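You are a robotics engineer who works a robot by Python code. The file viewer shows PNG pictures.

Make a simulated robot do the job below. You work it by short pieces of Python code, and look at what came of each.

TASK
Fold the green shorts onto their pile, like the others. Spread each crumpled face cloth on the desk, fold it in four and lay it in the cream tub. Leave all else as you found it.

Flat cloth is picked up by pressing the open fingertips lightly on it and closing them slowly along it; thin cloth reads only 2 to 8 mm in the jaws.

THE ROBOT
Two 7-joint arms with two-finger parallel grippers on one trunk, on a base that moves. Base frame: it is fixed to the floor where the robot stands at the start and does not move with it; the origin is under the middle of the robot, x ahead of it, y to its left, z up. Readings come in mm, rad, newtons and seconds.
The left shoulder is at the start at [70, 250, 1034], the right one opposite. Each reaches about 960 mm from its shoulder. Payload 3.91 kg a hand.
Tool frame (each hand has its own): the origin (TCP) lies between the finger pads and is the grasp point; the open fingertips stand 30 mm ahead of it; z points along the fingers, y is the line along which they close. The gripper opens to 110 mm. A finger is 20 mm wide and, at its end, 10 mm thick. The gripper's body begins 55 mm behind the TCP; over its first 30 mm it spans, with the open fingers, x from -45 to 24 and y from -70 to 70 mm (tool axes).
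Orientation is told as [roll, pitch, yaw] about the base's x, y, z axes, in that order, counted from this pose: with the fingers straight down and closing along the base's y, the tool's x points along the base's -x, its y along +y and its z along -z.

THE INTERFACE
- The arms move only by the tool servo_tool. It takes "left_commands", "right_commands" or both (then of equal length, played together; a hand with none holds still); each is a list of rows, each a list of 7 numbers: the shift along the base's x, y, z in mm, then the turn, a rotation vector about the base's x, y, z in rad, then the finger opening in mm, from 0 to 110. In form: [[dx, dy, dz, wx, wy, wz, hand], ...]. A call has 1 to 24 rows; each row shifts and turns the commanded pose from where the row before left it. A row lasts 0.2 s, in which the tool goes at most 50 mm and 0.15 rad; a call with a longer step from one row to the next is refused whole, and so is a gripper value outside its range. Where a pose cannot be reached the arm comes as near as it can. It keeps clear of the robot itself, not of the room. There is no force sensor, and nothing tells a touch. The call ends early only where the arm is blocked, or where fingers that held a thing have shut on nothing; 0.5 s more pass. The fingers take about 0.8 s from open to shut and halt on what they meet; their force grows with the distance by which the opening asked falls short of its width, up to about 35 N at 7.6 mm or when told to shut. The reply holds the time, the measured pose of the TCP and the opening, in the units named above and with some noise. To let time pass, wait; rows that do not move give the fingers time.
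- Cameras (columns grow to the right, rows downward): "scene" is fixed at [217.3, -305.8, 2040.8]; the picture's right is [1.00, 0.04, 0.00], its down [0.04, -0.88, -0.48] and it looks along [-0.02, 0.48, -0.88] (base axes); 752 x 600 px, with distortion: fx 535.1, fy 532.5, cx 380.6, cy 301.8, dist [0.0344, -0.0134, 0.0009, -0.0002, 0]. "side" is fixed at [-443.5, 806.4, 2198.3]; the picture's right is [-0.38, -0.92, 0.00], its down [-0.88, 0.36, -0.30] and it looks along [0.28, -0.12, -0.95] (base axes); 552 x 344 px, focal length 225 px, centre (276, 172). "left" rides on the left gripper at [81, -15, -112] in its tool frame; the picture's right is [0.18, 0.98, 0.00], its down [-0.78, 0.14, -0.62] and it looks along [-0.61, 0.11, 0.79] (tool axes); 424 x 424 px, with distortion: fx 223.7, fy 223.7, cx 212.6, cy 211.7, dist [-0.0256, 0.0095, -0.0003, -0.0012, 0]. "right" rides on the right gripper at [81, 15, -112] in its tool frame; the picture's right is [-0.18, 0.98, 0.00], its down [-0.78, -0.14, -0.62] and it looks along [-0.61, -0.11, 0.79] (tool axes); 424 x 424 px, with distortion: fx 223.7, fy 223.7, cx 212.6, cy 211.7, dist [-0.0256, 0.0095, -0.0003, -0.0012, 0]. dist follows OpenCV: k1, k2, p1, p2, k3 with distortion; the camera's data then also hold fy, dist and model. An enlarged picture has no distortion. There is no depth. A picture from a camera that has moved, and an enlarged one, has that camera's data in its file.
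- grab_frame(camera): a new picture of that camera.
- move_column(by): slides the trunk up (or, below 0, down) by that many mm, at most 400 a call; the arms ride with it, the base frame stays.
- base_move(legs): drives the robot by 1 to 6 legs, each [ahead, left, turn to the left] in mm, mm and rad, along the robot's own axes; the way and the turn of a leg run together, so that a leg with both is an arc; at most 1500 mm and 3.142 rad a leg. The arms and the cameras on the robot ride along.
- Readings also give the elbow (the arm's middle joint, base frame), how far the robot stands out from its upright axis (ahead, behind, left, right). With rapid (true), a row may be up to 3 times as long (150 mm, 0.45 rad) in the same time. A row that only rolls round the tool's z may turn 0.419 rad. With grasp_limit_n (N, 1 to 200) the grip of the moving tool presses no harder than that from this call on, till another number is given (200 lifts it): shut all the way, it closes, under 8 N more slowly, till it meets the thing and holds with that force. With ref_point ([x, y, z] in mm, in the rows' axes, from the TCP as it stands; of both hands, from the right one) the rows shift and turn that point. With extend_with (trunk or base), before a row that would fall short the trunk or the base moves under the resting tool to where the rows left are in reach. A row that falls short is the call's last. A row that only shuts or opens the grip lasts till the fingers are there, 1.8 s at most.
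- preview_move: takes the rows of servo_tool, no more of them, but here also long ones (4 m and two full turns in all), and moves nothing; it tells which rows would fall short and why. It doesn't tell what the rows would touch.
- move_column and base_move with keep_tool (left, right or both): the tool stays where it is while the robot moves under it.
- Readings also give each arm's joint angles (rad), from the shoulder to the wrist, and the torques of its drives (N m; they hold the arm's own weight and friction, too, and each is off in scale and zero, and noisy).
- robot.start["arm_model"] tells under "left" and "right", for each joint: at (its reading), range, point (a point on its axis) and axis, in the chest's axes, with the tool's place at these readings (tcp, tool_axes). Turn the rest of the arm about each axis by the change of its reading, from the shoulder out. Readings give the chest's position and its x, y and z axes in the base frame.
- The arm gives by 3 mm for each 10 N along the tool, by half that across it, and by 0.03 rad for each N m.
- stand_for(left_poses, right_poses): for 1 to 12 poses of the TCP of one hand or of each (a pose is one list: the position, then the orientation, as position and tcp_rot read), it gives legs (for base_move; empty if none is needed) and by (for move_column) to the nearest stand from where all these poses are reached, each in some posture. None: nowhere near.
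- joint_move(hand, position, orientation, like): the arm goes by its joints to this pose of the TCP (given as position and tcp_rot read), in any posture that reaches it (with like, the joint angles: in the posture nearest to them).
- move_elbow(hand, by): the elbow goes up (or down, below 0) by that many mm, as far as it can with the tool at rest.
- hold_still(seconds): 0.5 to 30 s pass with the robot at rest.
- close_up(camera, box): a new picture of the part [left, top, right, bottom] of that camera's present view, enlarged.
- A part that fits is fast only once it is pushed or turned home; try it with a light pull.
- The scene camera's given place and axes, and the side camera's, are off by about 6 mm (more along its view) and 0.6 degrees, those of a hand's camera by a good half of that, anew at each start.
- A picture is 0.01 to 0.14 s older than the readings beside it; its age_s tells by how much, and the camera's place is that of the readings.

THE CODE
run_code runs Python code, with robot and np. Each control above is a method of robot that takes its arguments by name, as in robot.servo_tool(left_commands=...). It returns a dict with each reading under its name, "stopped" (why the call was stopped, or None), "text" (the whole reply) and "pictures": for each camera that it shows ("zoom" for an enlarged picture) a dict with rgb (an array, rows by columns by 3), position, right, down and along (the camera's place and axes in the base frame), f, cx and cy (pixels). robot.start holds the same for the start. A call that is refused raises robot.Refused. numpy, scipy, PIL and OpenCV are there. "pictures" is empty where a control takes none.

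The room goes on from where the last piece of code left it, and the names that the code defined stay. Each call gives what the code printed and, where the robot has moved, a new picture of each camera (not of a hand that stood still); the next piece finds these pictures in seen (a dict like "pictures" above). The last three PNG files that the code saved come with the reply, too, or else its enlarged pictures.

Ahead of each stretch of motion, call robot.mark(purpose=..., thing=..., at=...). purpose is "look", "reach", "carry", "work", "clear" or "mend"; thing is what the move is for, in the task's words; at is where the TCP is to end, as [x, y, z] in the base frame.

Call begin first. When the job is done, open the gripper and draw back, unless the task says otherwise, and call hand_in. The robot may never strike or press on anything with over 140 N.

Request:
begin()

```text
The code runs in /workdir/runs/start0.
time_s: 0.0
left_position: [595.6, 161.2, 908.3]
left_tcp_rot: [0.0, 0.003, 0.003]
left_finger_gap: 110.0
left_joint angles: [1.625, 0.648, -1.471, 1.717, 1.634, -1.693, 1.079]
left_joint torques: [27.14, -0.58, 8.27, 0.29, -0.17, 0.03, -0.04]
left_elbow: [400.1, 475.9, 1054.1]
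right_position: [429.2, -384.8, 907.1]
right_tcp_rot: [0.002, -0.005, -0.007]
right_finger_gap: 110.0
right_joint angles: [1.618, 1.388, -1.421, 2.204, -1.454, 1.717, -2.309]
right_joint torques: [12.26, -0.97, 9.3, -0.31, -0.19, 0.01, -0.03]
right_elbow: [162.1, -640.0, 1041.0]
trunk travel left (down, up): [-469.0, 471.0]
robot x, y, heading: [-2.2, 2.1, -0.002]
stands out: [650.0, 290.0, 550.0, 710.0]
chest position: [3.4, -0.9, 1033.3]
chest axes: [[1.0, 0.0, -0.0035], [0.0, 1.0, 0.0008], [0.0035, -0.0008, 1.0]]
at 0 s; pictures: scene, right, left, side
```

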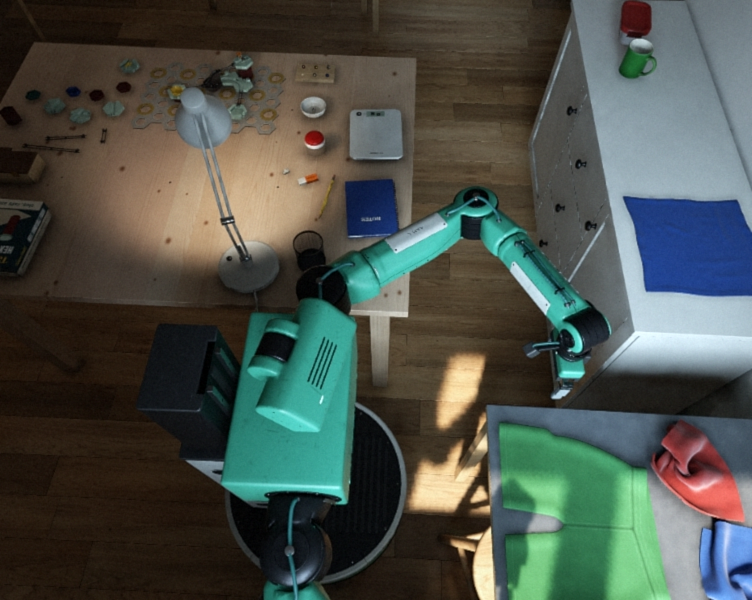

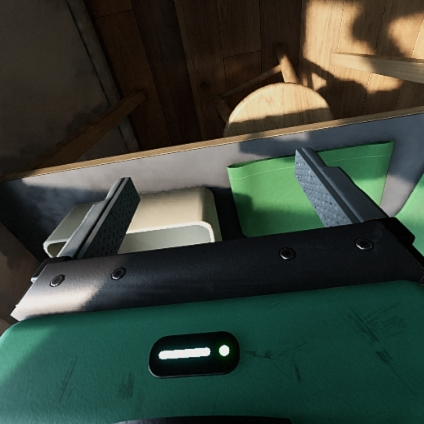

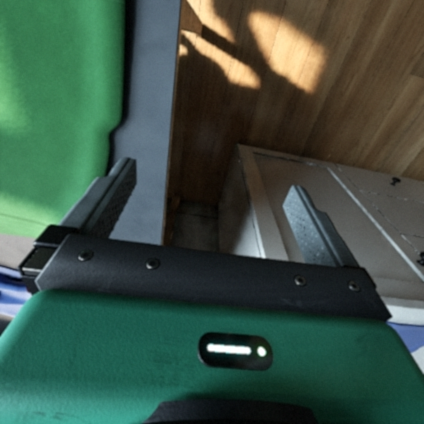

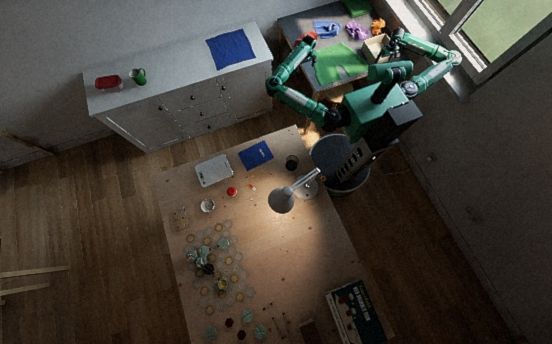

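```python
import numpy as np
from PIL import Image
print(robot.start.keys())
print({k:v for k,v in robot.start.items() if k not in('pictures','text','arm_model')})
r=robot.close_up(camera="side",box=[270,0,430,100])
Image.fromarray(r['pictures']['zoom']['rgb']).save('z1.png')
print({k:v for k,v in r['pictures']['zoom'].items() if k!='rgb'}, r['pictures']['zoom']['rgb'].shape)
r=robot.close_up(camera="scene",box=[470,380,752,600])
Image.fromarray(r['pictures']['zoom']['rgb']).save('z2.png')
print({k:v for k,v in r['pictures']['zoom'].items() if k!='rgb'}, r['pictures']['zoom']['rgb'].shape)
```

```text
dict_keys(['stopped', 'text', 'time_s', 'left_position', 'left_tcp_rot', 'left_finger_gap', 'left_joint angles', 'left_joint torques', 'left_elbow', 'right_position', 'right_tcp_rot', 'right_finger_gap', 'right_joint angles', 'right_joint torques', 'right_elbow', 'trunk travel left (down, up)', 'robot x, y, heading', 'stands out', 'chest position', 'chest axes', 'pictures', 'arm_model'])
{'stopped': None, 'time_s': 0.0, 'left_position': [595.6, 161.2, 908.3], 'left_tcp_rot': [0.0, 0.003, 0.003], 'left_finger_gap': 110.0, 'left_joint angles': [1.625, 0.648, -1.471, 1.717, 1.634, -1.693, 1.079], 'left_joint torques': [27.14, -0.58, 8.27, 0.29, -0.17, 0.03, -0.04], 'left_elbow': [400.1, 475.9, 1054.1], 'right_position': [429.2, -384.8, 907.1], 'right_tcp_rot': [0.002, -0.005, -0.007], 'right_finger_gap': 110.0, 'right_joint angles': [1.618, 1.388, -1.421, 2.204, -1.454, 1.717, -2.309], 'right_joint torques': [12.26, -0.97, 9.3, -0.31, -0.19, 0.01, -0.03], 'right_elbow': [162.1, -640.0, 1041.0], 'trunk travel left (down, up)': [-469.0, 471.0], 'robot x, y, heading': [-2.2, 2.1, -0.002], 'stands out': [650.0, 290.0, 550.0, 710.0], 'chest position': [3.4, -0.9, 1033.3], 'chest axes':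 [[1.0, 0.0, -0.0035], [0.0, 1.0, 0.0008], [0.0035, -0.0008, 1.0]]}
{'position': array([-443.5,  806.4, 2198.3]), 'right': array([-0.3821, -0.9241,  0.    ]), 'down': array([-0.8803,  0.364 , -0.3041]), 'along': array([ 0.281 , -0.1162, -0.9526]), 'f': 772.8, 'cx': 21.4, 'cy': 591.7, 'age_s': 0.112} (344, 552, 3)
{'position': array([ 217.3, -305.8, 2040.8]), 'right': array([0.9991, 0.0435, 0.    ]), 'down': array([ 0.0381, -0.8769, -0.4791]), 'along': array([-0.0208,  0.4787, -0.8777]), 'f': 1447.6, 'cx': -239.4, 'cy': -205.9, 'age_s': 0.084} (599, 752, 3)
at 0 s; pictures: z1.png, z2.png
```

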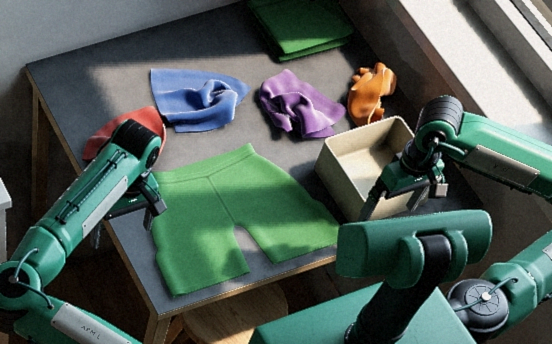

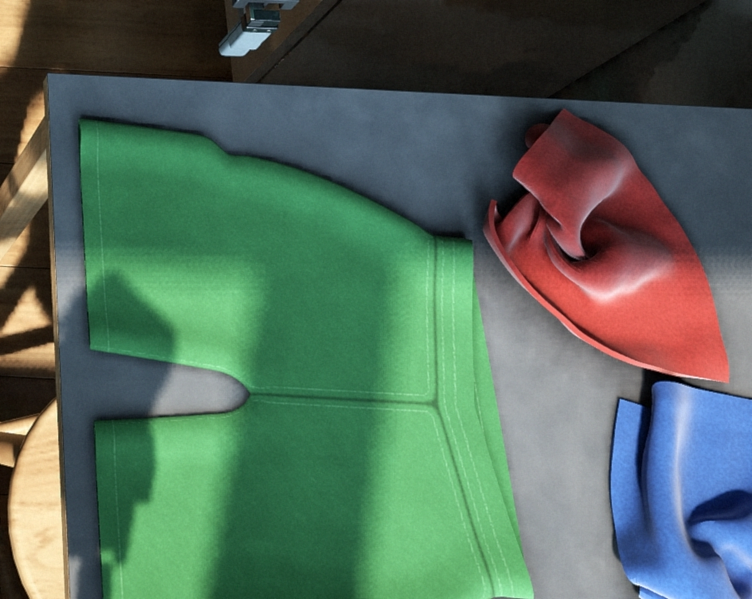

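```python
def zoom(cam,box,name,scale=2):
    r=robot.close_up(camera=cam,box=box)
    p=r['pictures']['zoom']
    im=Image.fromarray(p['rgb'])
    if scale!=1: im=im.resize((im.width*scale,im.height*scale),Image.LANCZOS)
    im.save(name)
    return p
pa=zoom("side",[325,0,400,47],'z1.png')
pb=zoom("side",[345,10,420,70],'z2.png')
pc=zoom("side",[275,10,365,100],'z3.png')
for p in (pa,pb,pc): print({k:v for k,v in p.items() if k!='rgb'}, p['rgb'].shape)
```

```text
{'position': array([-443.5,  806.4, 2198.3]), 'right': array([-0.3821, -0.9241,  0.    ]), 'down': array([-0.8803,  0.364 , -0.3041]), 'along': array([ 0.281 , -0.1162, -0.9526]), 'f': 1644.2, 'cx': -357.1, 'cy': 1258.9, 'age_s': 0.112} (344, 552, 3)
{'position': array([-443.5,  806.4, 2198.3]), 'right': array([-0.3821, -0.9241,  0.    ]), 'down': array([-0.8803,  0.364 , -0.3041]), 'along': array([ 0.281 , -0.1162, -0.9526]), 'f': 1287.9, 'cx': -334.6, 'cy': 928.8, 'age_s': 0.112} (344, 552, 3)
{'position': array([-443.5,  806.4, 2198.3]), 'right': array([-0.3821, -0.9241,  0.    ]), 'down': array([-0.8803,  0.364 , -0.3041]), 'along': array([ 0.281 , -0.1162, -0.9526]), 'f': 858.6, 'cx': 107.8, 'cy': 619.2, 'age_s': 0.112} (344, 552, 3)
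at 0 s; pictures: z1.png, z2.png, z3.png
```

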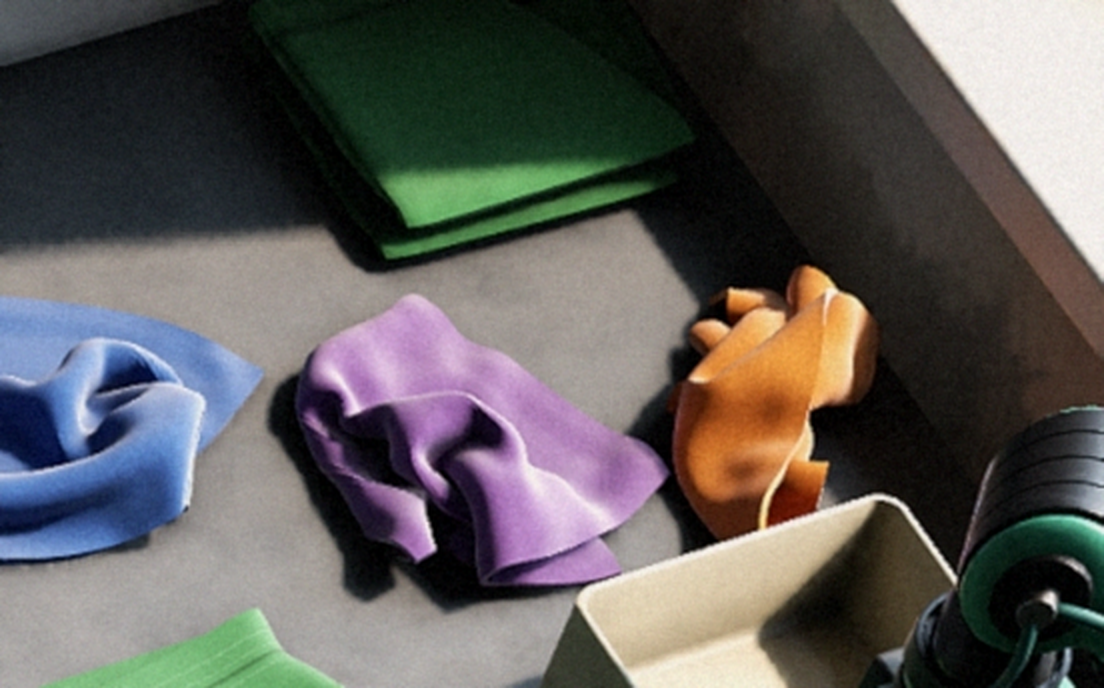

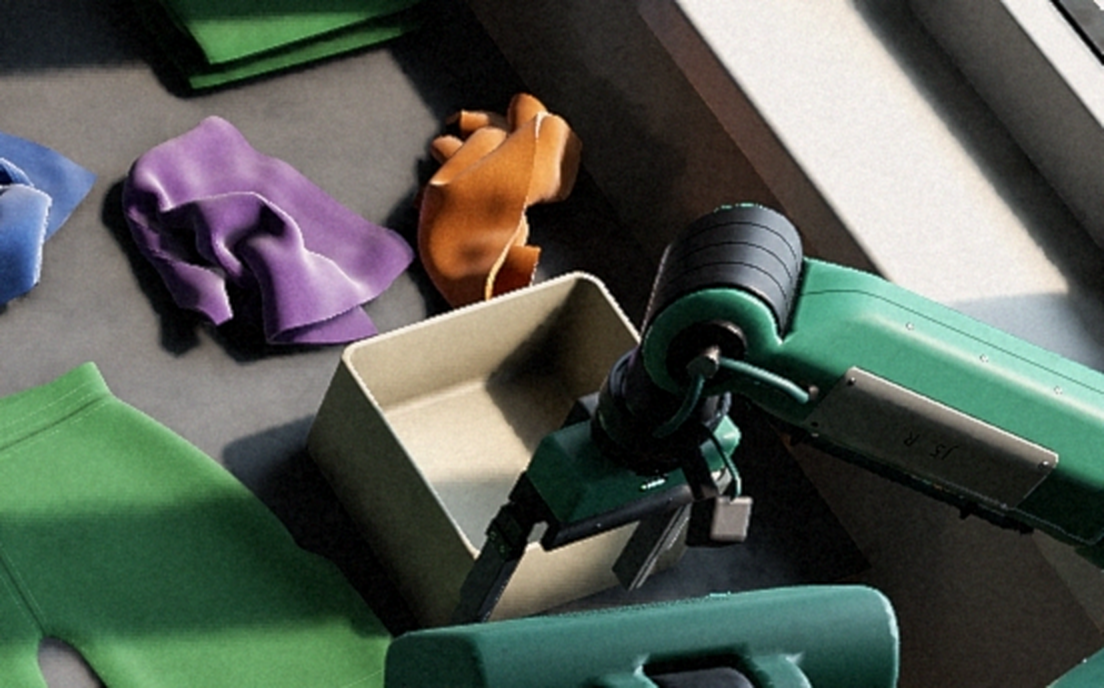

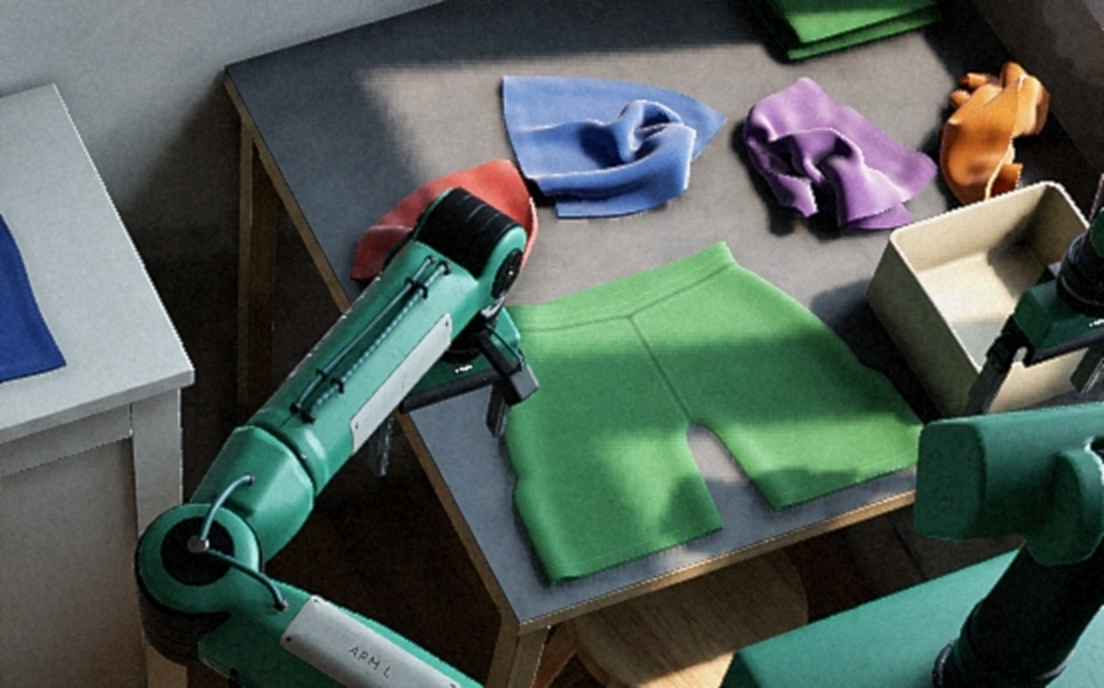

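```python
import cv2
for k,p in robot.start['pictures'].items():
    print(k,{a:b for a,b in p.items() if a!='rgb'})
def K_of(p):
    return np.array([[p['f'],0,p['cx']],[0,p.get('fy',p['f']),p['cy']],[0,0,1.]])
def D_of(p):
    d=p.get('dist',None)
    return np.zeros(5) if d is None else np.array(d,float)
def ray(p,u,v):
    xy=cv2.undistortPoints(np.array([[[u,v]]],float),K_of(p),D_of(p))[0,0]
    d=xy[0]*np.array(p['right'])+xy[1]*np.array(p['down'])+np.array(p['along'])
    return np.array(p['position'],float),d/np.linalg.norm(d)
def onz(p,u,v,z):
    o,d=ray(p,u,v); return o+d*(z-o[2])/d[2]
def proj(p,P):
    P=np.atleast_2d(np.array(P,float))-np.array(p['position'])
    R=np.array([p['right'],p['down'],p['along']])
    c=P@R.T
    uv,_=cv2.projectPoints(c.reshape(-1,1,3),np.zeros(3),np.zeros(3),K_of(p),D_of(p))
    return uv.reshape(-1,2)
def tri(*obs):
    A=np.zeros((3,3));b=np.zeros(3);rs=[]
    for p,u,v in obs:
        o,d=ray(p,u,v);M=np.eye(3)-np.outer(d,d);A+=M;b+=M@o;rs.append((o,M))
    P=np.linalg.solve(A,b)
    return P.round(1),[round(float(np.linalg.norm(M@(P-o))),1) for o,M in rs]
ps=robot.close_up(camera="scene",box=[470,380,752,600])['pictures']['zoom']
pairs={'deskcorner':((48,73),(520,624)),'legL outer':((80,119),(553,583)),'legL inner':((91,348),(722,527)),'legR inner':((96,421),(777,509)),'crotch':((249,396),(694,424)),'waistmid':((437,404),(633,317)),'blue c':((618,399),(557,217))}
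for k,(a,b) in pairs.items():
    print(k,tri((ps,*a),(pc,b[0]/2,b[1]/2)))
```

```text
scene {'position': array([ 217.3, -305.8, 2040.8]), 'right': array([0.9991, 0.0435, 0.    ]), 'down': array([ 0.0381, -0.8769, -0.4791]), 'along': array([-0.0208,  0.4787, -0.8777]), 'f': 535.1, 'cx': 380.6, 'cy': 301.8, 'fy': 532.5, 'dist': array([ 0.0344, -0.0134,  0.0009, -0.0002,  0.    ]), 'model': 'radial', 'age_s': 0.084}
right {'position': array([ 348.5, -370.5, 1017.5]), 'right': array([0.184 , 0.983 , 0.0024]), 'down': array([ 0.7724, -0.146 ,  0.6181]), 'along': array([ 0.6079, -0.1118, -0.7861]), 'f': 223.7, 'cx': 212.6, 'cy': 211.7, 'fy': 223.7, 'dist': array([-0.0256,  0.0095, -0.0003, -0.0012,  0.    ]), 'model': 'radial', 'age_s': 0.038}
left {'position': array([ 514.9,  146.2, 1021. ]), 'right': array([-1.834e-01,  9.831e-01,  8.000e-04]), 'down': array([0.7776, 0.1445, 0.6119]), 'along': array([ 0.6014,  0.1129, -0.7909]), 'f': 223.7, 'cx': 212.6, 'cy': 211.7, 'fy': 223.7, 'dist': array([-0.0256,  0.0095, -0.0003, -0.0012,  0.    ]), 'model': 'radial', 'age_s': 0.03}
side {'position': array([-443.5,  806.4, 2198.3]), 'right': array([-0.3821, -0.9241,  0.    ]), 'down': array([-0.8803,  0.364 , -0.3041]), 'along': array([ 0.281 , -0.1162, -0.9526]), 'f': 224.6, 'cx': 276.0, 'cy': 172.0, 'age_s': 0.112}
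deskcorner (array([457.2, 110.8, 765.5]), [3.6, 3.6])
legL outer (array([480.8,  65.9, 777.6]), [3.8, 3.8])
legL inner (array([ 479.9, -124.2,  771.1]), [3.1, 3.1])
legR inner (array([ 477.2, -181.4,  776.2]), [5.4, 5.4])
crotch (array([ 604.7, -156.1,  772.7]), [3.9, 3.9])
waistmid (array([ 751.7, -157.1,  778.2]), [6.1, 6.1])
blue c (array([ 902.9, -145.1,  776.1]), [2.9, 2.9])
at 0 s; pictures: 007_zoom.png
```

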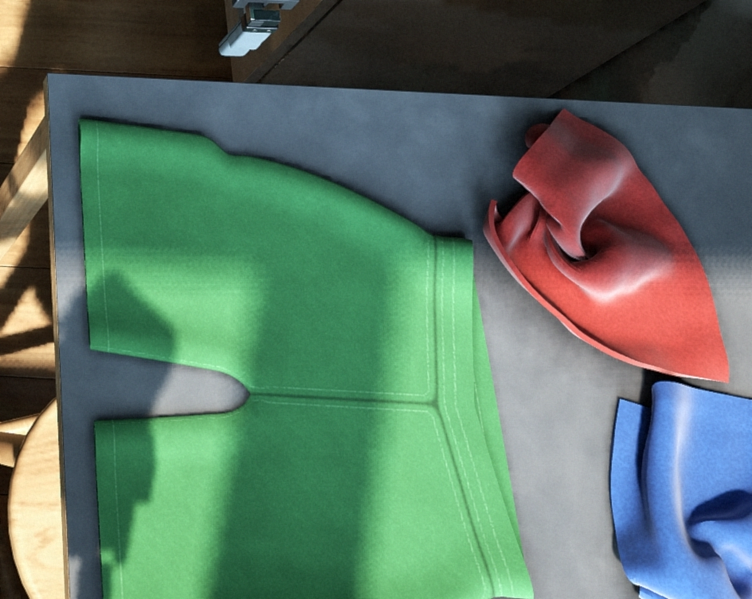

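```python
from PIL import ImageDraw
def ortho(ps,z,xr=(400,1400),yr=(-850,200),s=1.0,grid=50,name=None,gain=1.0,pts=()):
    # image up = +x, left = +y
    xs=np.arange(xr[1],xr[0],-1/s); ys=np.arange(yr[1],yr[0],-1/s)
    X,Y=np.meshgrid(xs,ys,indexing='ij')
    P=np.stack([X.ravel(),Y.ravel(),np.full(X.size,z)],1)
    out=np.zeros(X.shape+(3,),np.uint8)
    if isinstance(ps,dict): ps=[ps]
    for p in ps:
        R=np.array([p['right'],p['down'],p['along']])
        c=(P-np.array(p['position']))@R.T
        x=c[:,0]/c[:,2];y=c[:,1]/c[:,2];D=D_of(p);r2=x*x+y*y
        k=1+D[0]*r2+D[1]*r2*r2
        xd=x*k+2*D[2]*x*y+D[3]*(r2+2*x*x); yd=y*k+D[2]*(r2+2*y*y)+2*D[3]*x*y
        u=(xd*p['f']+p['cx']).reshape(X.shape).astype(np.float32);v=(yd*p.get('fy',p['f'])+p['cy']).reshape(X.shape).astype(np.float32)
        h,w=p['rgb'].shape[:2]
        m=(u>=0)&(u<=w-1)&(v>=0)&(v<=h-1)&(c[:,2]>0).reshape(X.shape)&(r2<4).reshape(X.shape)
        im=cv2.remap(np.ascontiguousarray(p['rgb']),u,v,cv2.INTER_CUBIC)
        out[m]=im[m]
    if gain!=1: out=(255*(out/255.)**(1/gain)).astype(np.uint8)
    im=Image.fromarray(out);d=ImageDraw.Draw(im,'RGBA')
    if grid:
        for x in range(int(np.ceil(xr[0]/grid))*grid,int(xr[1])+1,grid):
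            yy=(xr[1]-x)*s; d.line([(0,yy),(im.width,yy)],fill=(255,255,0,50)); d.text((2,yy-11),str(x),fill=(255,255,0,255))
        for y in range(int(np.ceil(yr[0]/grid))*grid,int(yr[1])+1,grid):
            xx=(yr[1]-y)*s; d.line([(xx,0),(xx,im.height)],fill=(255,255,0,50)); d.text((xx+2,2),str(y),fill=(255,255,0,255))
    for q in pts:
        xx=(yr[1]-q[1])*s;yy=(xr[1]-q[0])*s; d.ellipse([xx-3,yy-3,xx+3,yy+3],outline=(255,0,0,255))
    if name: im.save(name)
    return out
def cu(cam,box): return robot.close_up(camera=cam,box=box)['pictures']['zoom']
def side_tiles():
    return [cu('side',b) for b in ([270,0,430,100],[270,5,350,55],[270,50,350,100],[340,50,420,100],[330,0,410,52])]
T=side_tiles()
ortho(T,765,name='o1.png',gain=1.5)
ortho([ps],765,name='o2.png',gain=1.2)
```

```text
at 0 s; pictures: o1.png, o2.png
```

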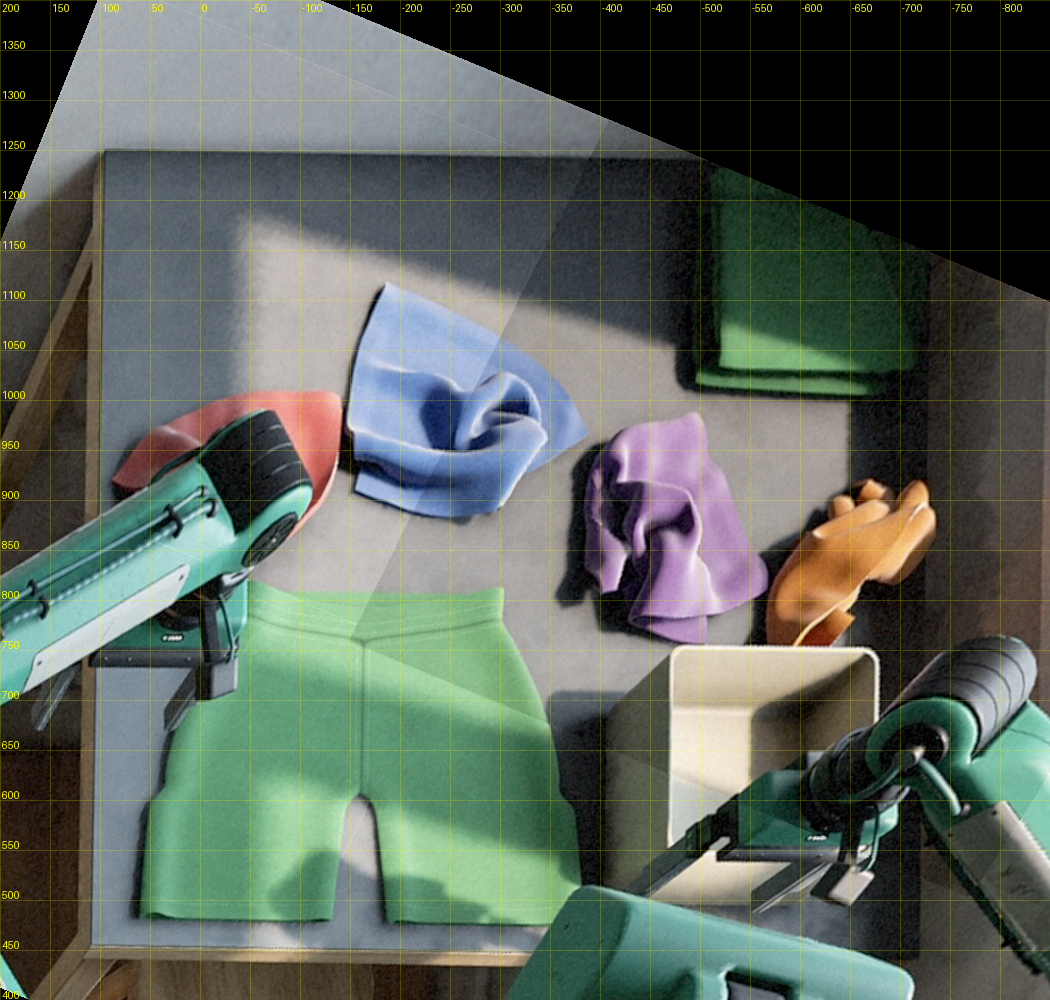

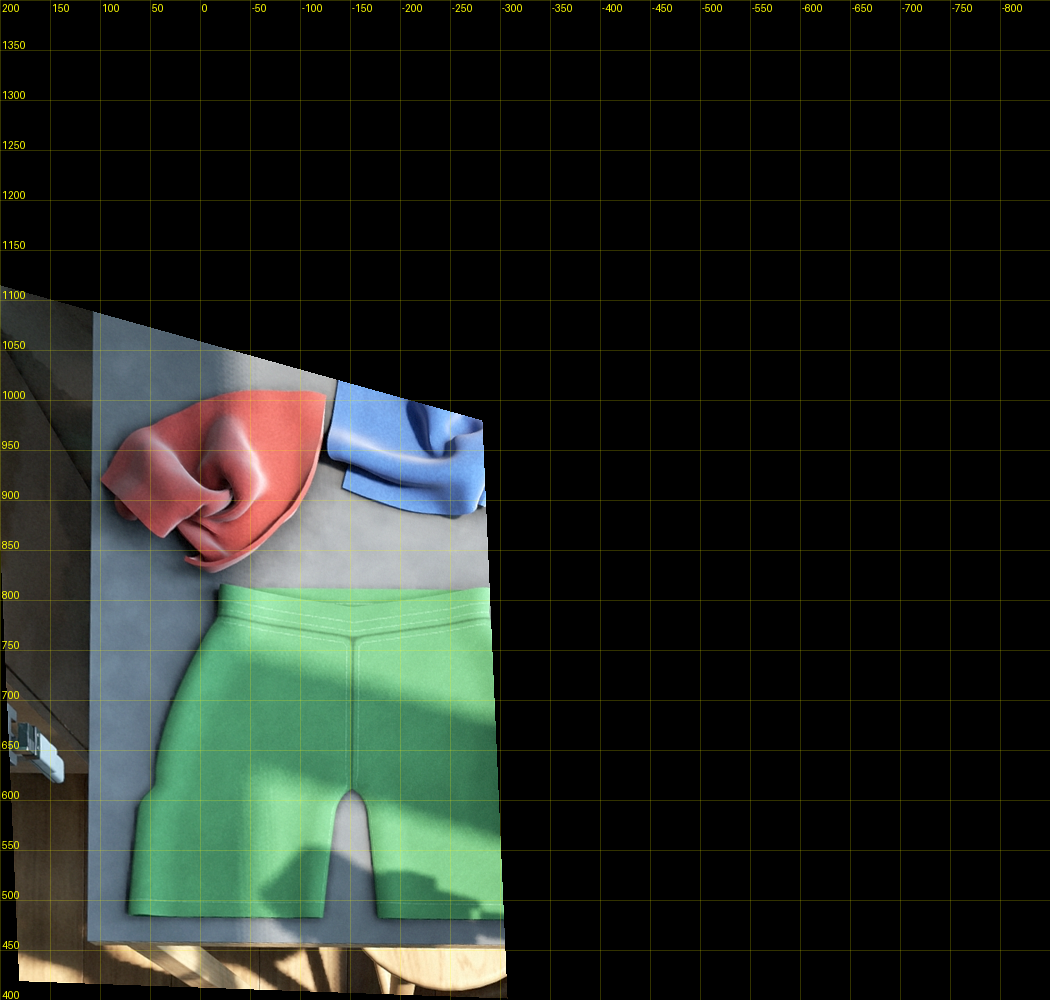

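```python
def avg(cam,box,n=6):
    ps_=[cu(cam,box) for _ in range(n)]
    p=dict(ps_[0]); p['rgb']=np.mean([q['rgb'].astype(float) for q in ps_],0).round().astype(np.uint8); return p
def show(p,name,gain=1.0,scale=2):
    a=(255*(p['rgb']/255.)**(1/gain)).astype(np.uint8)
    im=Image.fromarray(a); im=im.resize((int(im.width*scale),int(im.height*scale)),Image.LANCZOS); im.save(name)
pp=avg('side',[330,0,390,30])
show(pp,'z1.png',2.0)
show(cu('scene',[200,380,560,600]),'z2.png',2.0,1.4)
show(robot.grab_frame(camera='right')['pictures']['right'],'z3.png',1.8,2)
```

```text
at 0 s; pictures: z1.png, z2.png, z3.png
```

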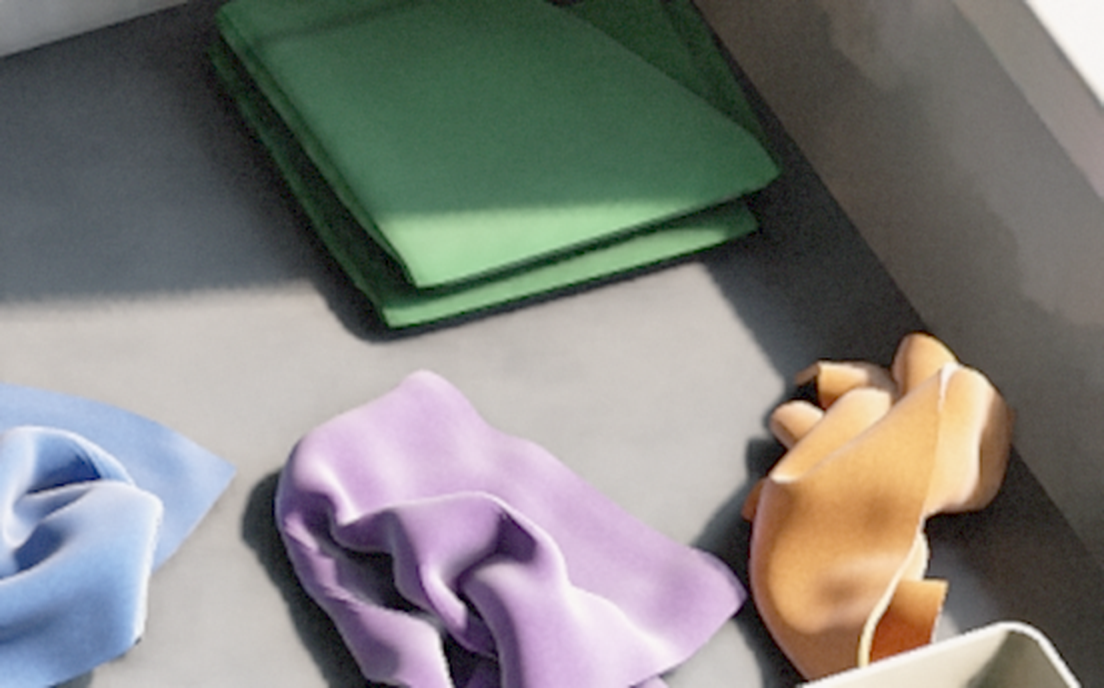

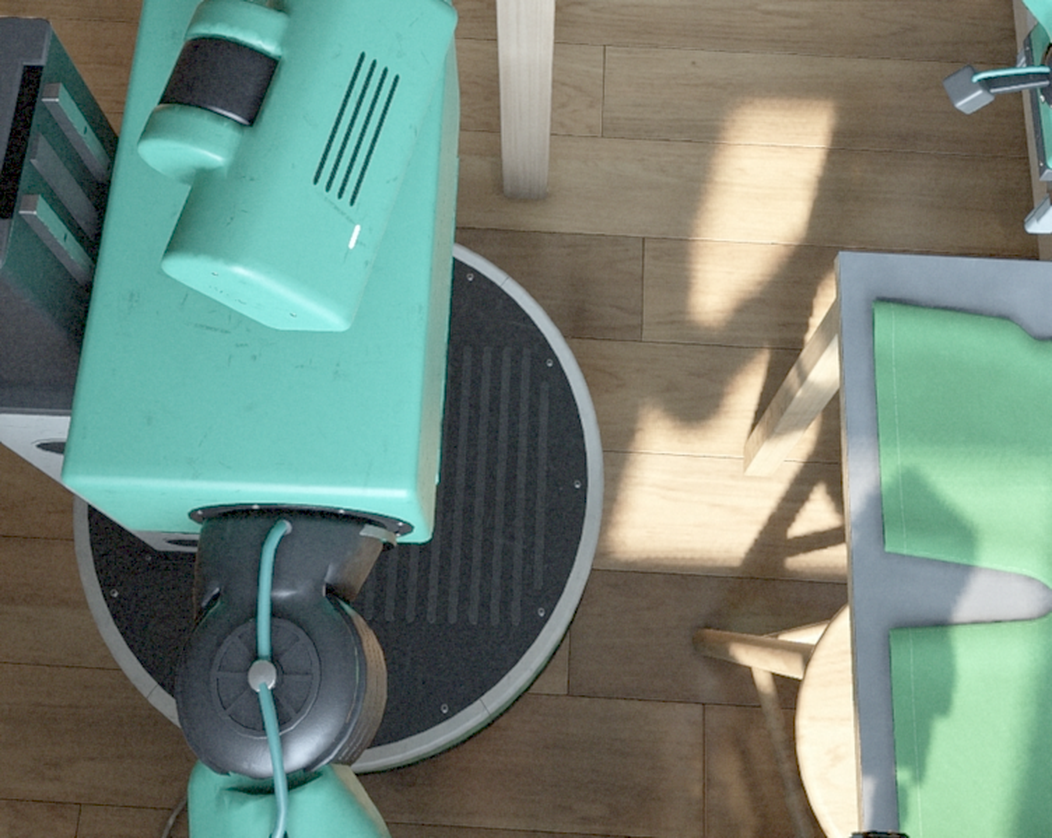

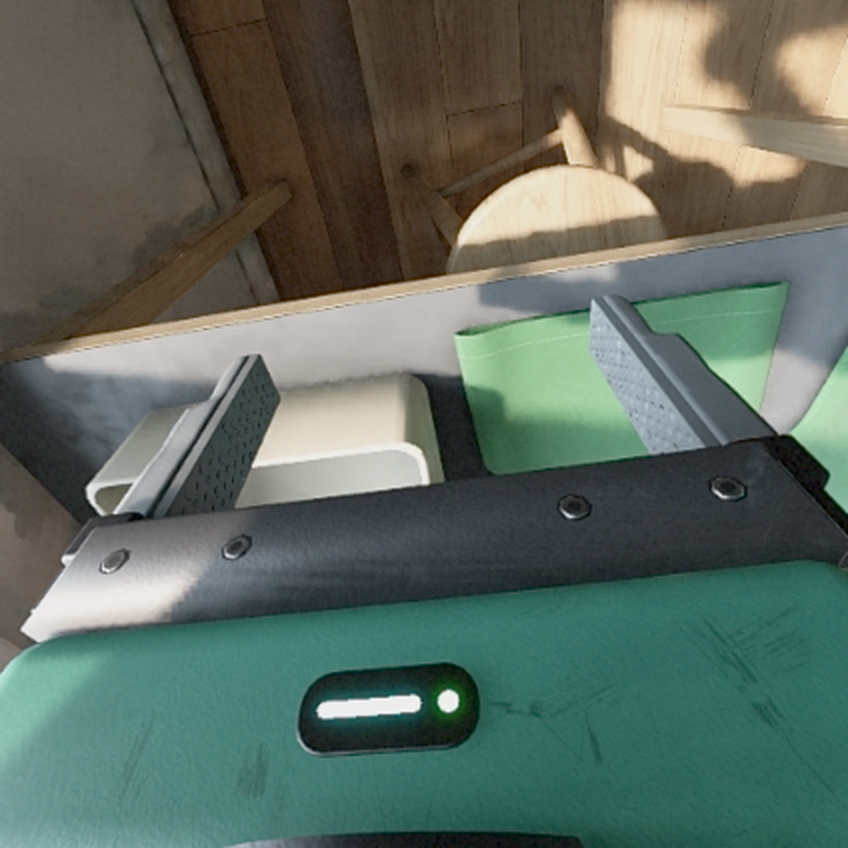

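```python
import time
import json
am=robot.start['arm_model']
for h in ('left','right'):
    print(h); 
    for k,v in am[h].items(): print('  ',k,v)
for z in (775,790,805):
    print(z,[onz(pp,u/2,v/2,z).round()[:2].tolist() for u,v in [(218,15),(415,287),(780,175),(560,5),(390,328),(757,228),(208,52),(695,0)]])
pz=cu('scene',[200,380,560,600]); pr=robot.grab_frame(camera='right')['pictures']['right']
print('stool leg',onz(pz,700/1.4,640/1.4,0),onz(pr,558/2,90/2,0),onz(pr,408/2,170/2,0))
print('desk leg',onz(pz,757/1.4,470/1.4,0),onz(pr,668/2,118/2,0),onz(pr,288/2,185/2,0))
print('wall foot',onz(pr,150/2,5/2,0),onz(pr,275/2,290/2,0))
print('base front',[onz(pz,603/1.4,470/1.4,z) for z in (100,200,300)],[onz(pz,75/1.4,520/1.4,z) for z in (100,200,300)])
print('other table leg',onz(pz,525/1.4,195/1.4,0))
show(cu('side',[330,0,552,200]),'z1.png',1.6,2)
ortho([pp],795,xr=(950,1300),yr=(-780,-400),s=2.5,name='z2.png',gain=2)
```

```text
left
   at [1.62525, 0.64822, -1.47166, 1.71723, 1.6338, -1.69367, 1.07914]
   range [[-1.15192, 2.96706], [-0.40143, 2.56563], [-2.56563, 2.56563], [0.03491, 2.51327], [-2.86234, 2.86234], [-2.00713, 2.00713], [-3.00197, 3.00197]]
   point [[66.4, 175.3, 0.4], [66.4, 250.9, 0.4], [161.9, 323.3, 5.8], [396.6, 476.5, 21.3], [470.0, 382.8, 37.5], [588.6, 163.2, 69.2], [588.8, 163.1, 14.2]]
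   axis [[0.0, -1.0, 0.0008], [-0.0579, 0.0008, 0.9983], [-0.7958, -0.6038, -0.0456], [0.1172, -0.0797, -0.9899], [-0.4716, 0.8727, -0.1261], [-0.8796, -0.4756, -0.0022], [-0.0037, 0.0021, 1.0]]
   slides [False, False, False, False, False, False, False]
   tcp [589.3, 162.8, -120.8]
   tool_axes [[-1.0, -0.0041, -0.0036], [-0.0041, 1.0, -0.0021], [0.0037, -0.0021, -1.0]]
right
   at [1.61705, 1.38684, -1.42105, 2.20383, -1.45368, 1.71653, -2.3082]
   range [[-1.15192, 2.96706], [-0.40143, 2.56563], [-2.56563, 2.56563], [0.03491, 2.51327], [-2.86234, 2.86234], [-2.00713, 2.00713], [-3.00197, 3.00197]]
   point [[66.4, -173.5, 0.7], [66.4, -249.1, 0.8], [88.4, -367.1, 2.0], [158.8, -638.8, 8.7], [252.3, -566.3, 29.3], [420.6, -383.2, 67.8], [421.2, -383.3, 12.8]]
   axis [[0.0, -1.0, 0.0008], [0.0497, -0.0008, -0.9988], [0.1827, -0.9831, 0.0099], [-0.1956, -0.0265, 0.9803], [0.6687, 0.7276, 0.1531], [-0.7353, 0.6777, -0.0092], [0.0122, -0.0004, -0.9999]]
   slides [False, False, False, False, False, False, False]
   tcp [422.9, -383.3, -122.2]
   tool_axes [[-0.9999, 0.0072, -0.0122], [0.0072, 1.0, -0.0003], [0.0122, -0.0004, -0.9999]]
775 [[1215.0, -506.0], [1024.0, -509.0], [1021.0, -701.0], [1158.0, -660.0], [1005.0, -486.0], [995.0, -674.0], [1195.0, -490.0], [1136.0, -721.0]]
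790 [[1197.0, -492.0], [1008.0, -495.0], [1005.0, -685.0], [1141.0, -644.0], [990.0, -472.0], [980.0, -659.0], [1177.0, -476.0], [1120.0, -705.0]]
805 [[1180.0, -478.0], [993.0, -481.0], [990.0, -669.0], [1124.0, -629.0], [975.0, -459.0], [965.0, -643.0], [1160.0, -462.0], [1103.0, -689.0]]
stool leg [ 414.771048   -122.47474914    0.        ] [ 413.80234648 -130.88014362    0.        ] [ 491.83858512 -429.66772996    0.        ]
desk leg [487.85386883  76.49802273   0.        ] [494.69770091  75.71772642   0.        ] [ 472.76161245 -676.74920774    0.        ]
wall foot [ 170.90027577 -804.09365596    0.        ] [ 678.07552988 -788.38255526    0.        ]
base front [array([291.33783831,  49.78633157, 100.        ]), array([287.523028  ,  31.46469453, 200.        ]), array([283.7082177,  13.1430575, 300.       ])] [array([-326.71143943,  -33.79106875,  100.        ]), array([-298.68117152,  -47.80636817,  200.        ]), array([-270.65090362,  -61.8216676 ,  300.        ])]
other table leg [181.53667046 424.96674989   0.        ]
at 0 s; pictures: z1.png, z2.png
```

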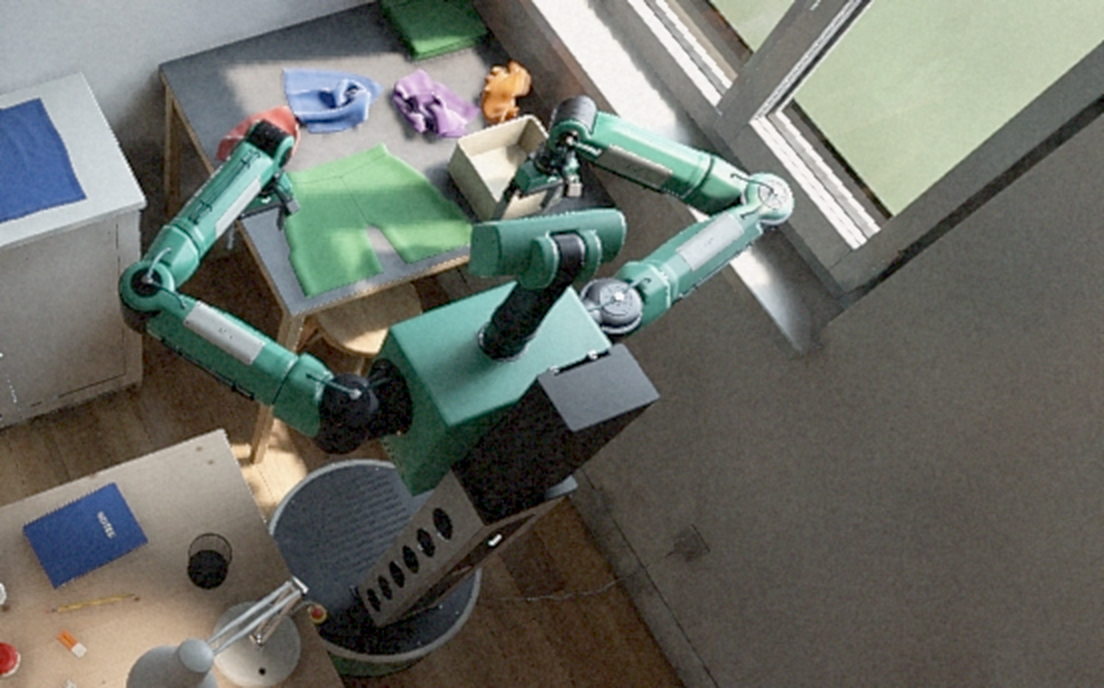

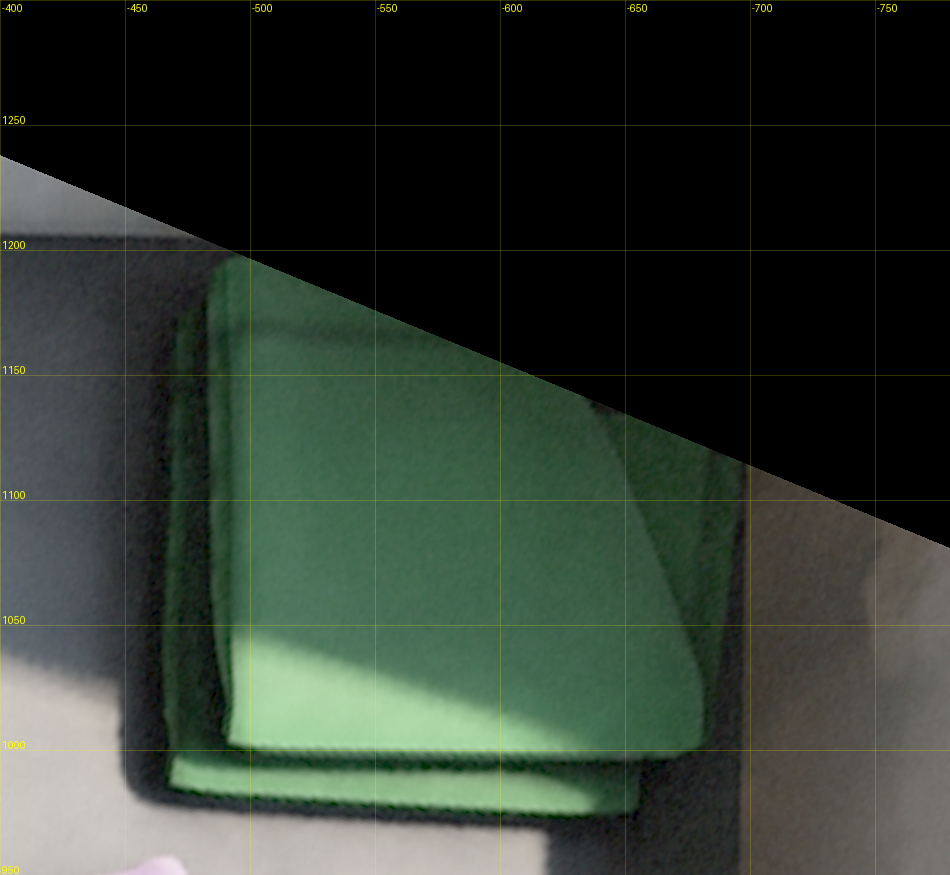

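```python
r=robot.preview_move(right_commands=[[70,20,-100,0,0,0,60],[0,0,0,0,0,1.57,60]])
print(r)
pt=avg('side',[350,20,420,70],3); show(pt,'z1.png',1.5,2)
prz=avg('right',[0,100,424,300],1); show(prz,'z2.png',1.5,2.5)
pw=avg('side',[360,0,552,130],3); show(pw,'z3.png',1.5,2)
print(prz['rgb'].shape)
```

```text
{'stopped': None, 'text': 'right hand would fall short: row 2 (row 2: joint 7 at its end (1 is at the shoulder); short by 1.0 mm and 0.873 rad; another posture of the arm reaches the last pose; with extend_with the robot looks for a place from which the rows are in reach)', 'right hand would fall short': 'row 2 (row 2: joint 7 at its end (1 is at the shoulder); short by 1.0 mm and 0.873 rad; another posture of the arm reaches the last pose; with extend_with the robot looks for a place from which the rows are in reach)', 'pictures': {}}
(424, 424, 3)
at 0 s; pictures: scene, side, z1.png, z2.png, z3.png
```

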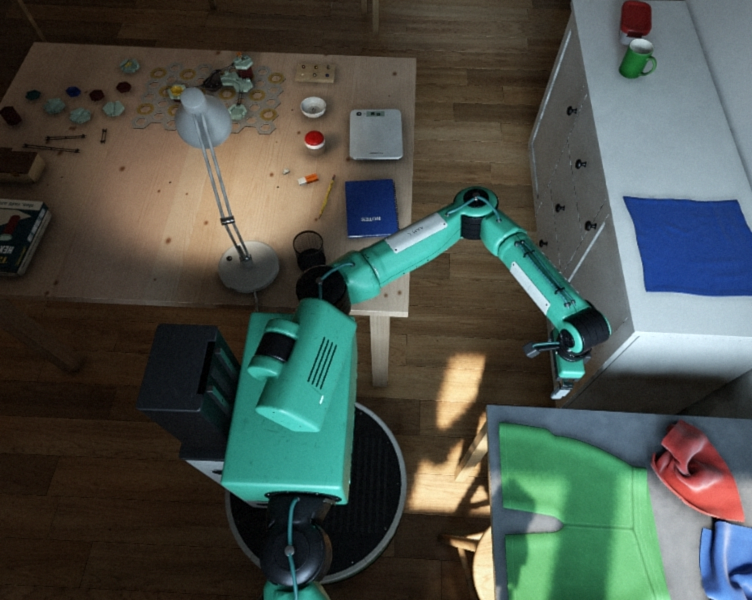

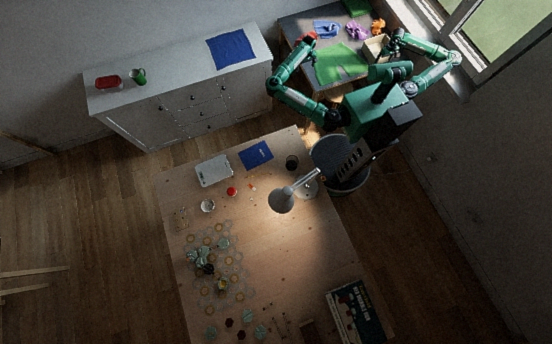

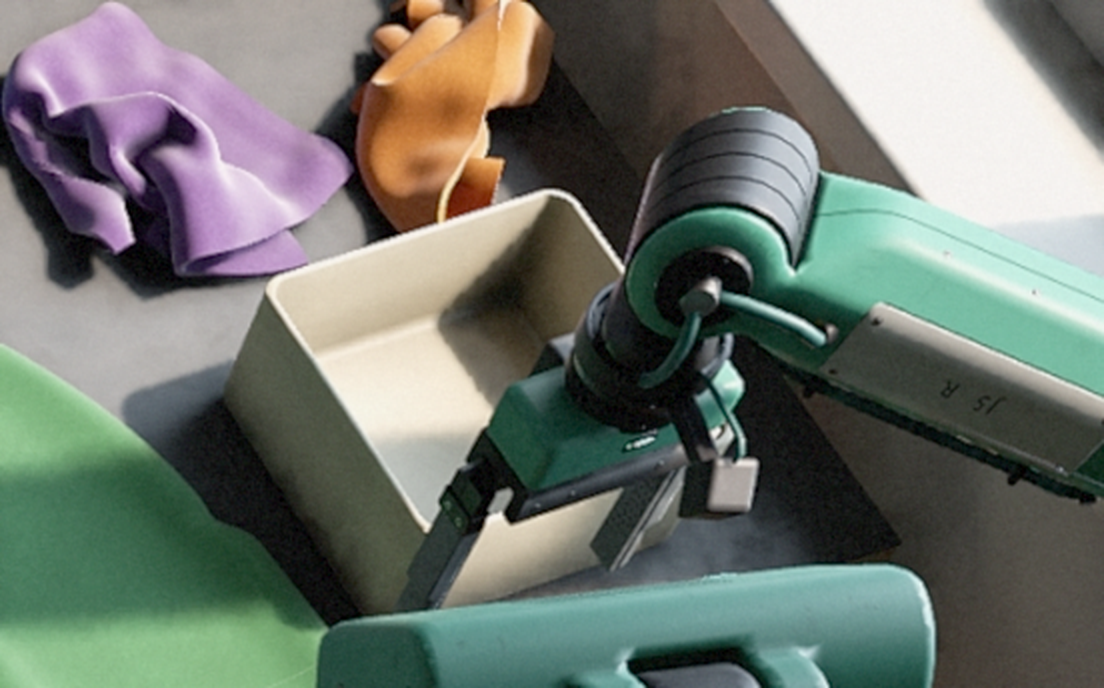

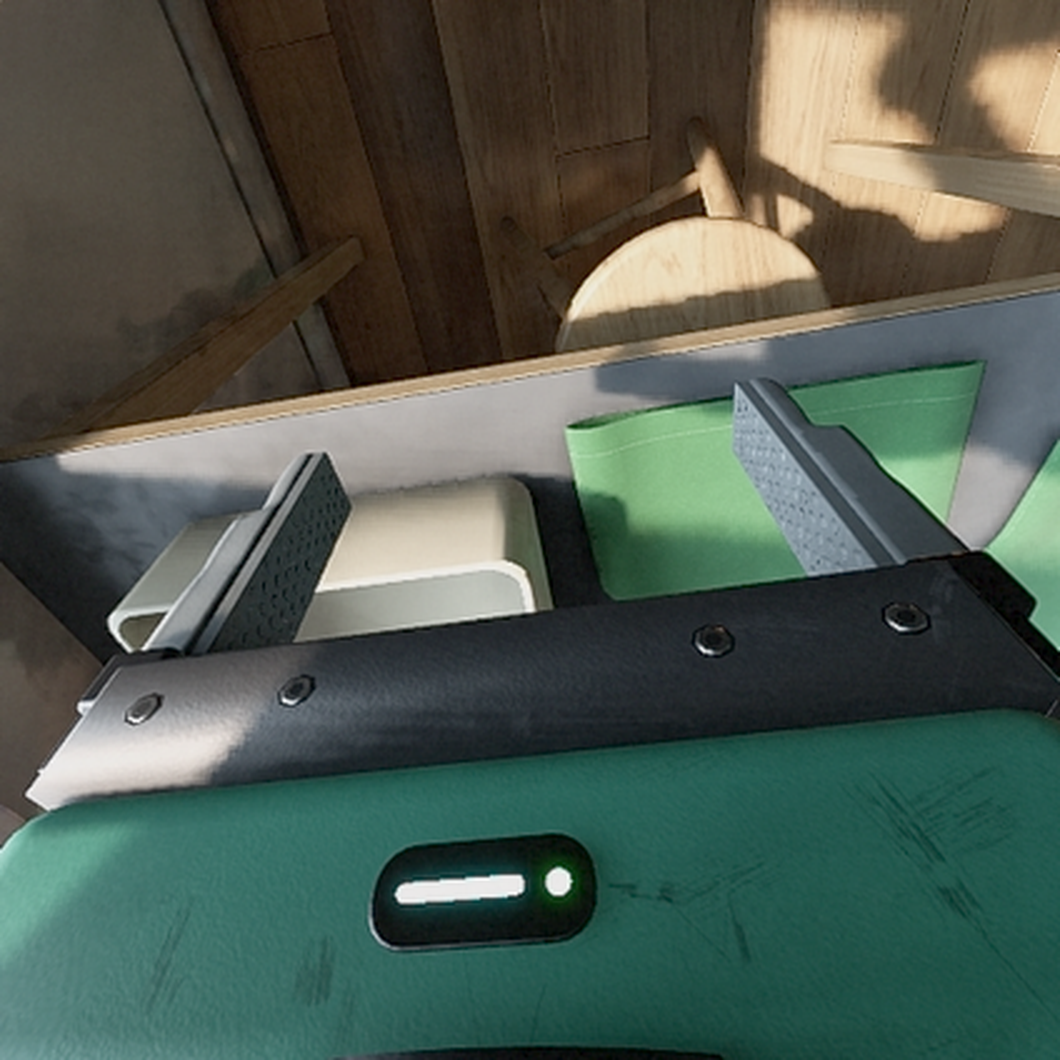

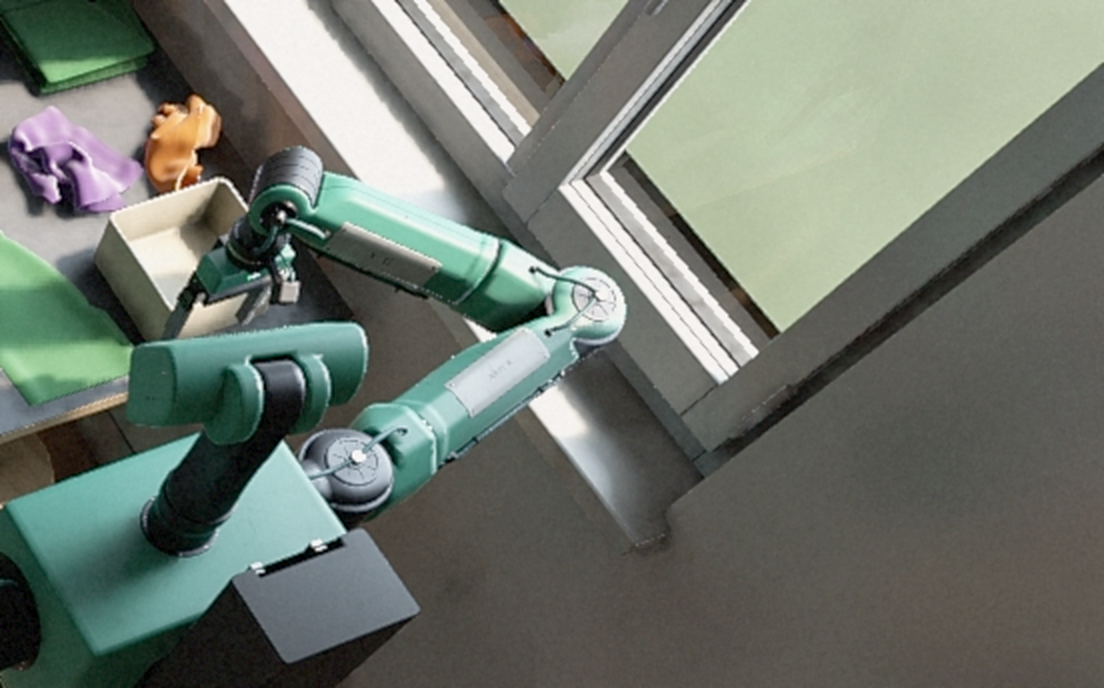

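```python
def ony(p,u,v,y):
    o,d=ray(p,u,v); return (o+d*(y-o[1])/d[1]).round()
print('tub rim near-left',tri((pt,428/2,530/2),(prz,522/2.5,567/2.5)))
print('tub base near-left',onz(prz,522/2.5,480/2.5,765))
for z in (830,840):
    print(z,'rim',[onz(pt,u/2,v/2,z).round()[:2].tolist() for u,v in [(268,283),(560,188),(428,530)]],[onz(prz,u/2.5,v/2.5,z).round()[:2].tolist() for u,v in [(522,567),(112,620)]])
print('base far-left',onz(pt,225/2,400/2,765))
print('hem R outer',onz(prz,566/2.5,428/2.5,770),'inner',onz(prz,985/2.5,360/2.5,770), tri((prz,985/2.5,360/2.5),(ps,96,421)), tri((prz,985/2.5,360/2.5),(pc,777/2,509/2)))
print('desk front',[onz(prz,u/2.5,v/2.5,765).round(1) for u,v in [(0,463),(500,378),(1059,290)]])
print('desk front right corner',onz(pt,897/2,542/2,765))
for y in (-740,-760,-790): print('sill',y,ony(pw,635/2,545/2,y),ony(pw,225/2,0,y))
print('recess corner',ony(pw,665/2,510/2,-795),ony(pw,1103/2,170/2,-795))
from scipy.spatial.transform import Rotation as Rot
from scipy.optimize import least_squares
R0=np.diag([-1.,1,-1])
def Rof(rpy): return Rot.from_euler('xyz',rpy).as_matrix()@R0
def rpy_of(R): return Rot.from_matrix(R@R0.T).as_euler('xyz')
def fk(h,q):
    m=am[h]; R=np.eye(3); t=np.zeros(3); pts=[]
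    for i in range(7):
        p=np.array(m['point'][i]);a=np.array(m['axis'][i]);a/=np.linalg.norm(a)
        pts.append(R@p+t)
        Ri=Rot.from_rotvec(a*(q[i]-m['at'][i])).as_matrix()
        t=R@(p-Ri@p)+t; R=R@Ri
    return R@np.array(m['tcp'])+t, R@np.array(m['tool_axes']).T, np.array(pts)
for h in ('left','right'):
    p,R,pts=fk(h,robot.start[h+'_joint angles']); print(h,p,rpy_of(R),np.linalg.norm(pts[3]-pts[1]),np.linalg.norm(pts[5]-pts[3]))
```

```text
tub rim near-left (array([ 499.9, -401.5,  841.6]), [0.2, 0.2])
tub base near-left [ 504.21954773 -402.99603219  765.        ]
830 rim [[697.0, -417.0], [695.0, -608.0], [508.0, -412.0]] [[510.0, -404.0], [506.0, -608.0]]
840 rim [[689.0, -408.0], [687.0, -598.0], [501.0, -403.0]] [[501.0, -402.0], [498.0, -595.0]]
base far-left [ 682.79290652 -407.85925802  765.        ]
hem R outer [ 475.46964618 -375.13044562  770.        ] inner [ 477.08364268 -181.72980124  770.        ] (array([ 483. , -176.5,  762.3]), [2.0, 2.0]) (array([ 474.3, -185. ,  773.8]), [0.8, 0.8])
desk front [array([ 442.9, -671.1,  765. ]), array([ 446.3, -402.3,  765. ]), array([ 452.5, -156.3,  765. ])]
desk front right corner [ 441.88260123 -716.58365845  765.        ]
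sill -740 [ -83. -740.  868.] [ 959. -740.  884.]
sill -760 [ -79. -760.  851.] [ 977. -760.  867.]
sill -790 [ -72. -790.  825.] [1004. -790.  842.]
recess corner [ -57. -795.  880.] [ -53. -795. 1371.]
left [ 589.39213743  162.51740523 -120.67168326] [-0.00333137 -0.00391547  0.00391965] 400.45500119872935 370.5607909905284
right [ 422.80888695 -383.77096599 -121.8600068 ] [-0.00083504 -0.01312371 -0.00743608] 400.58240100551143 370.62570121238895
at 0 s; pictures: none, as the robot has not moved
```

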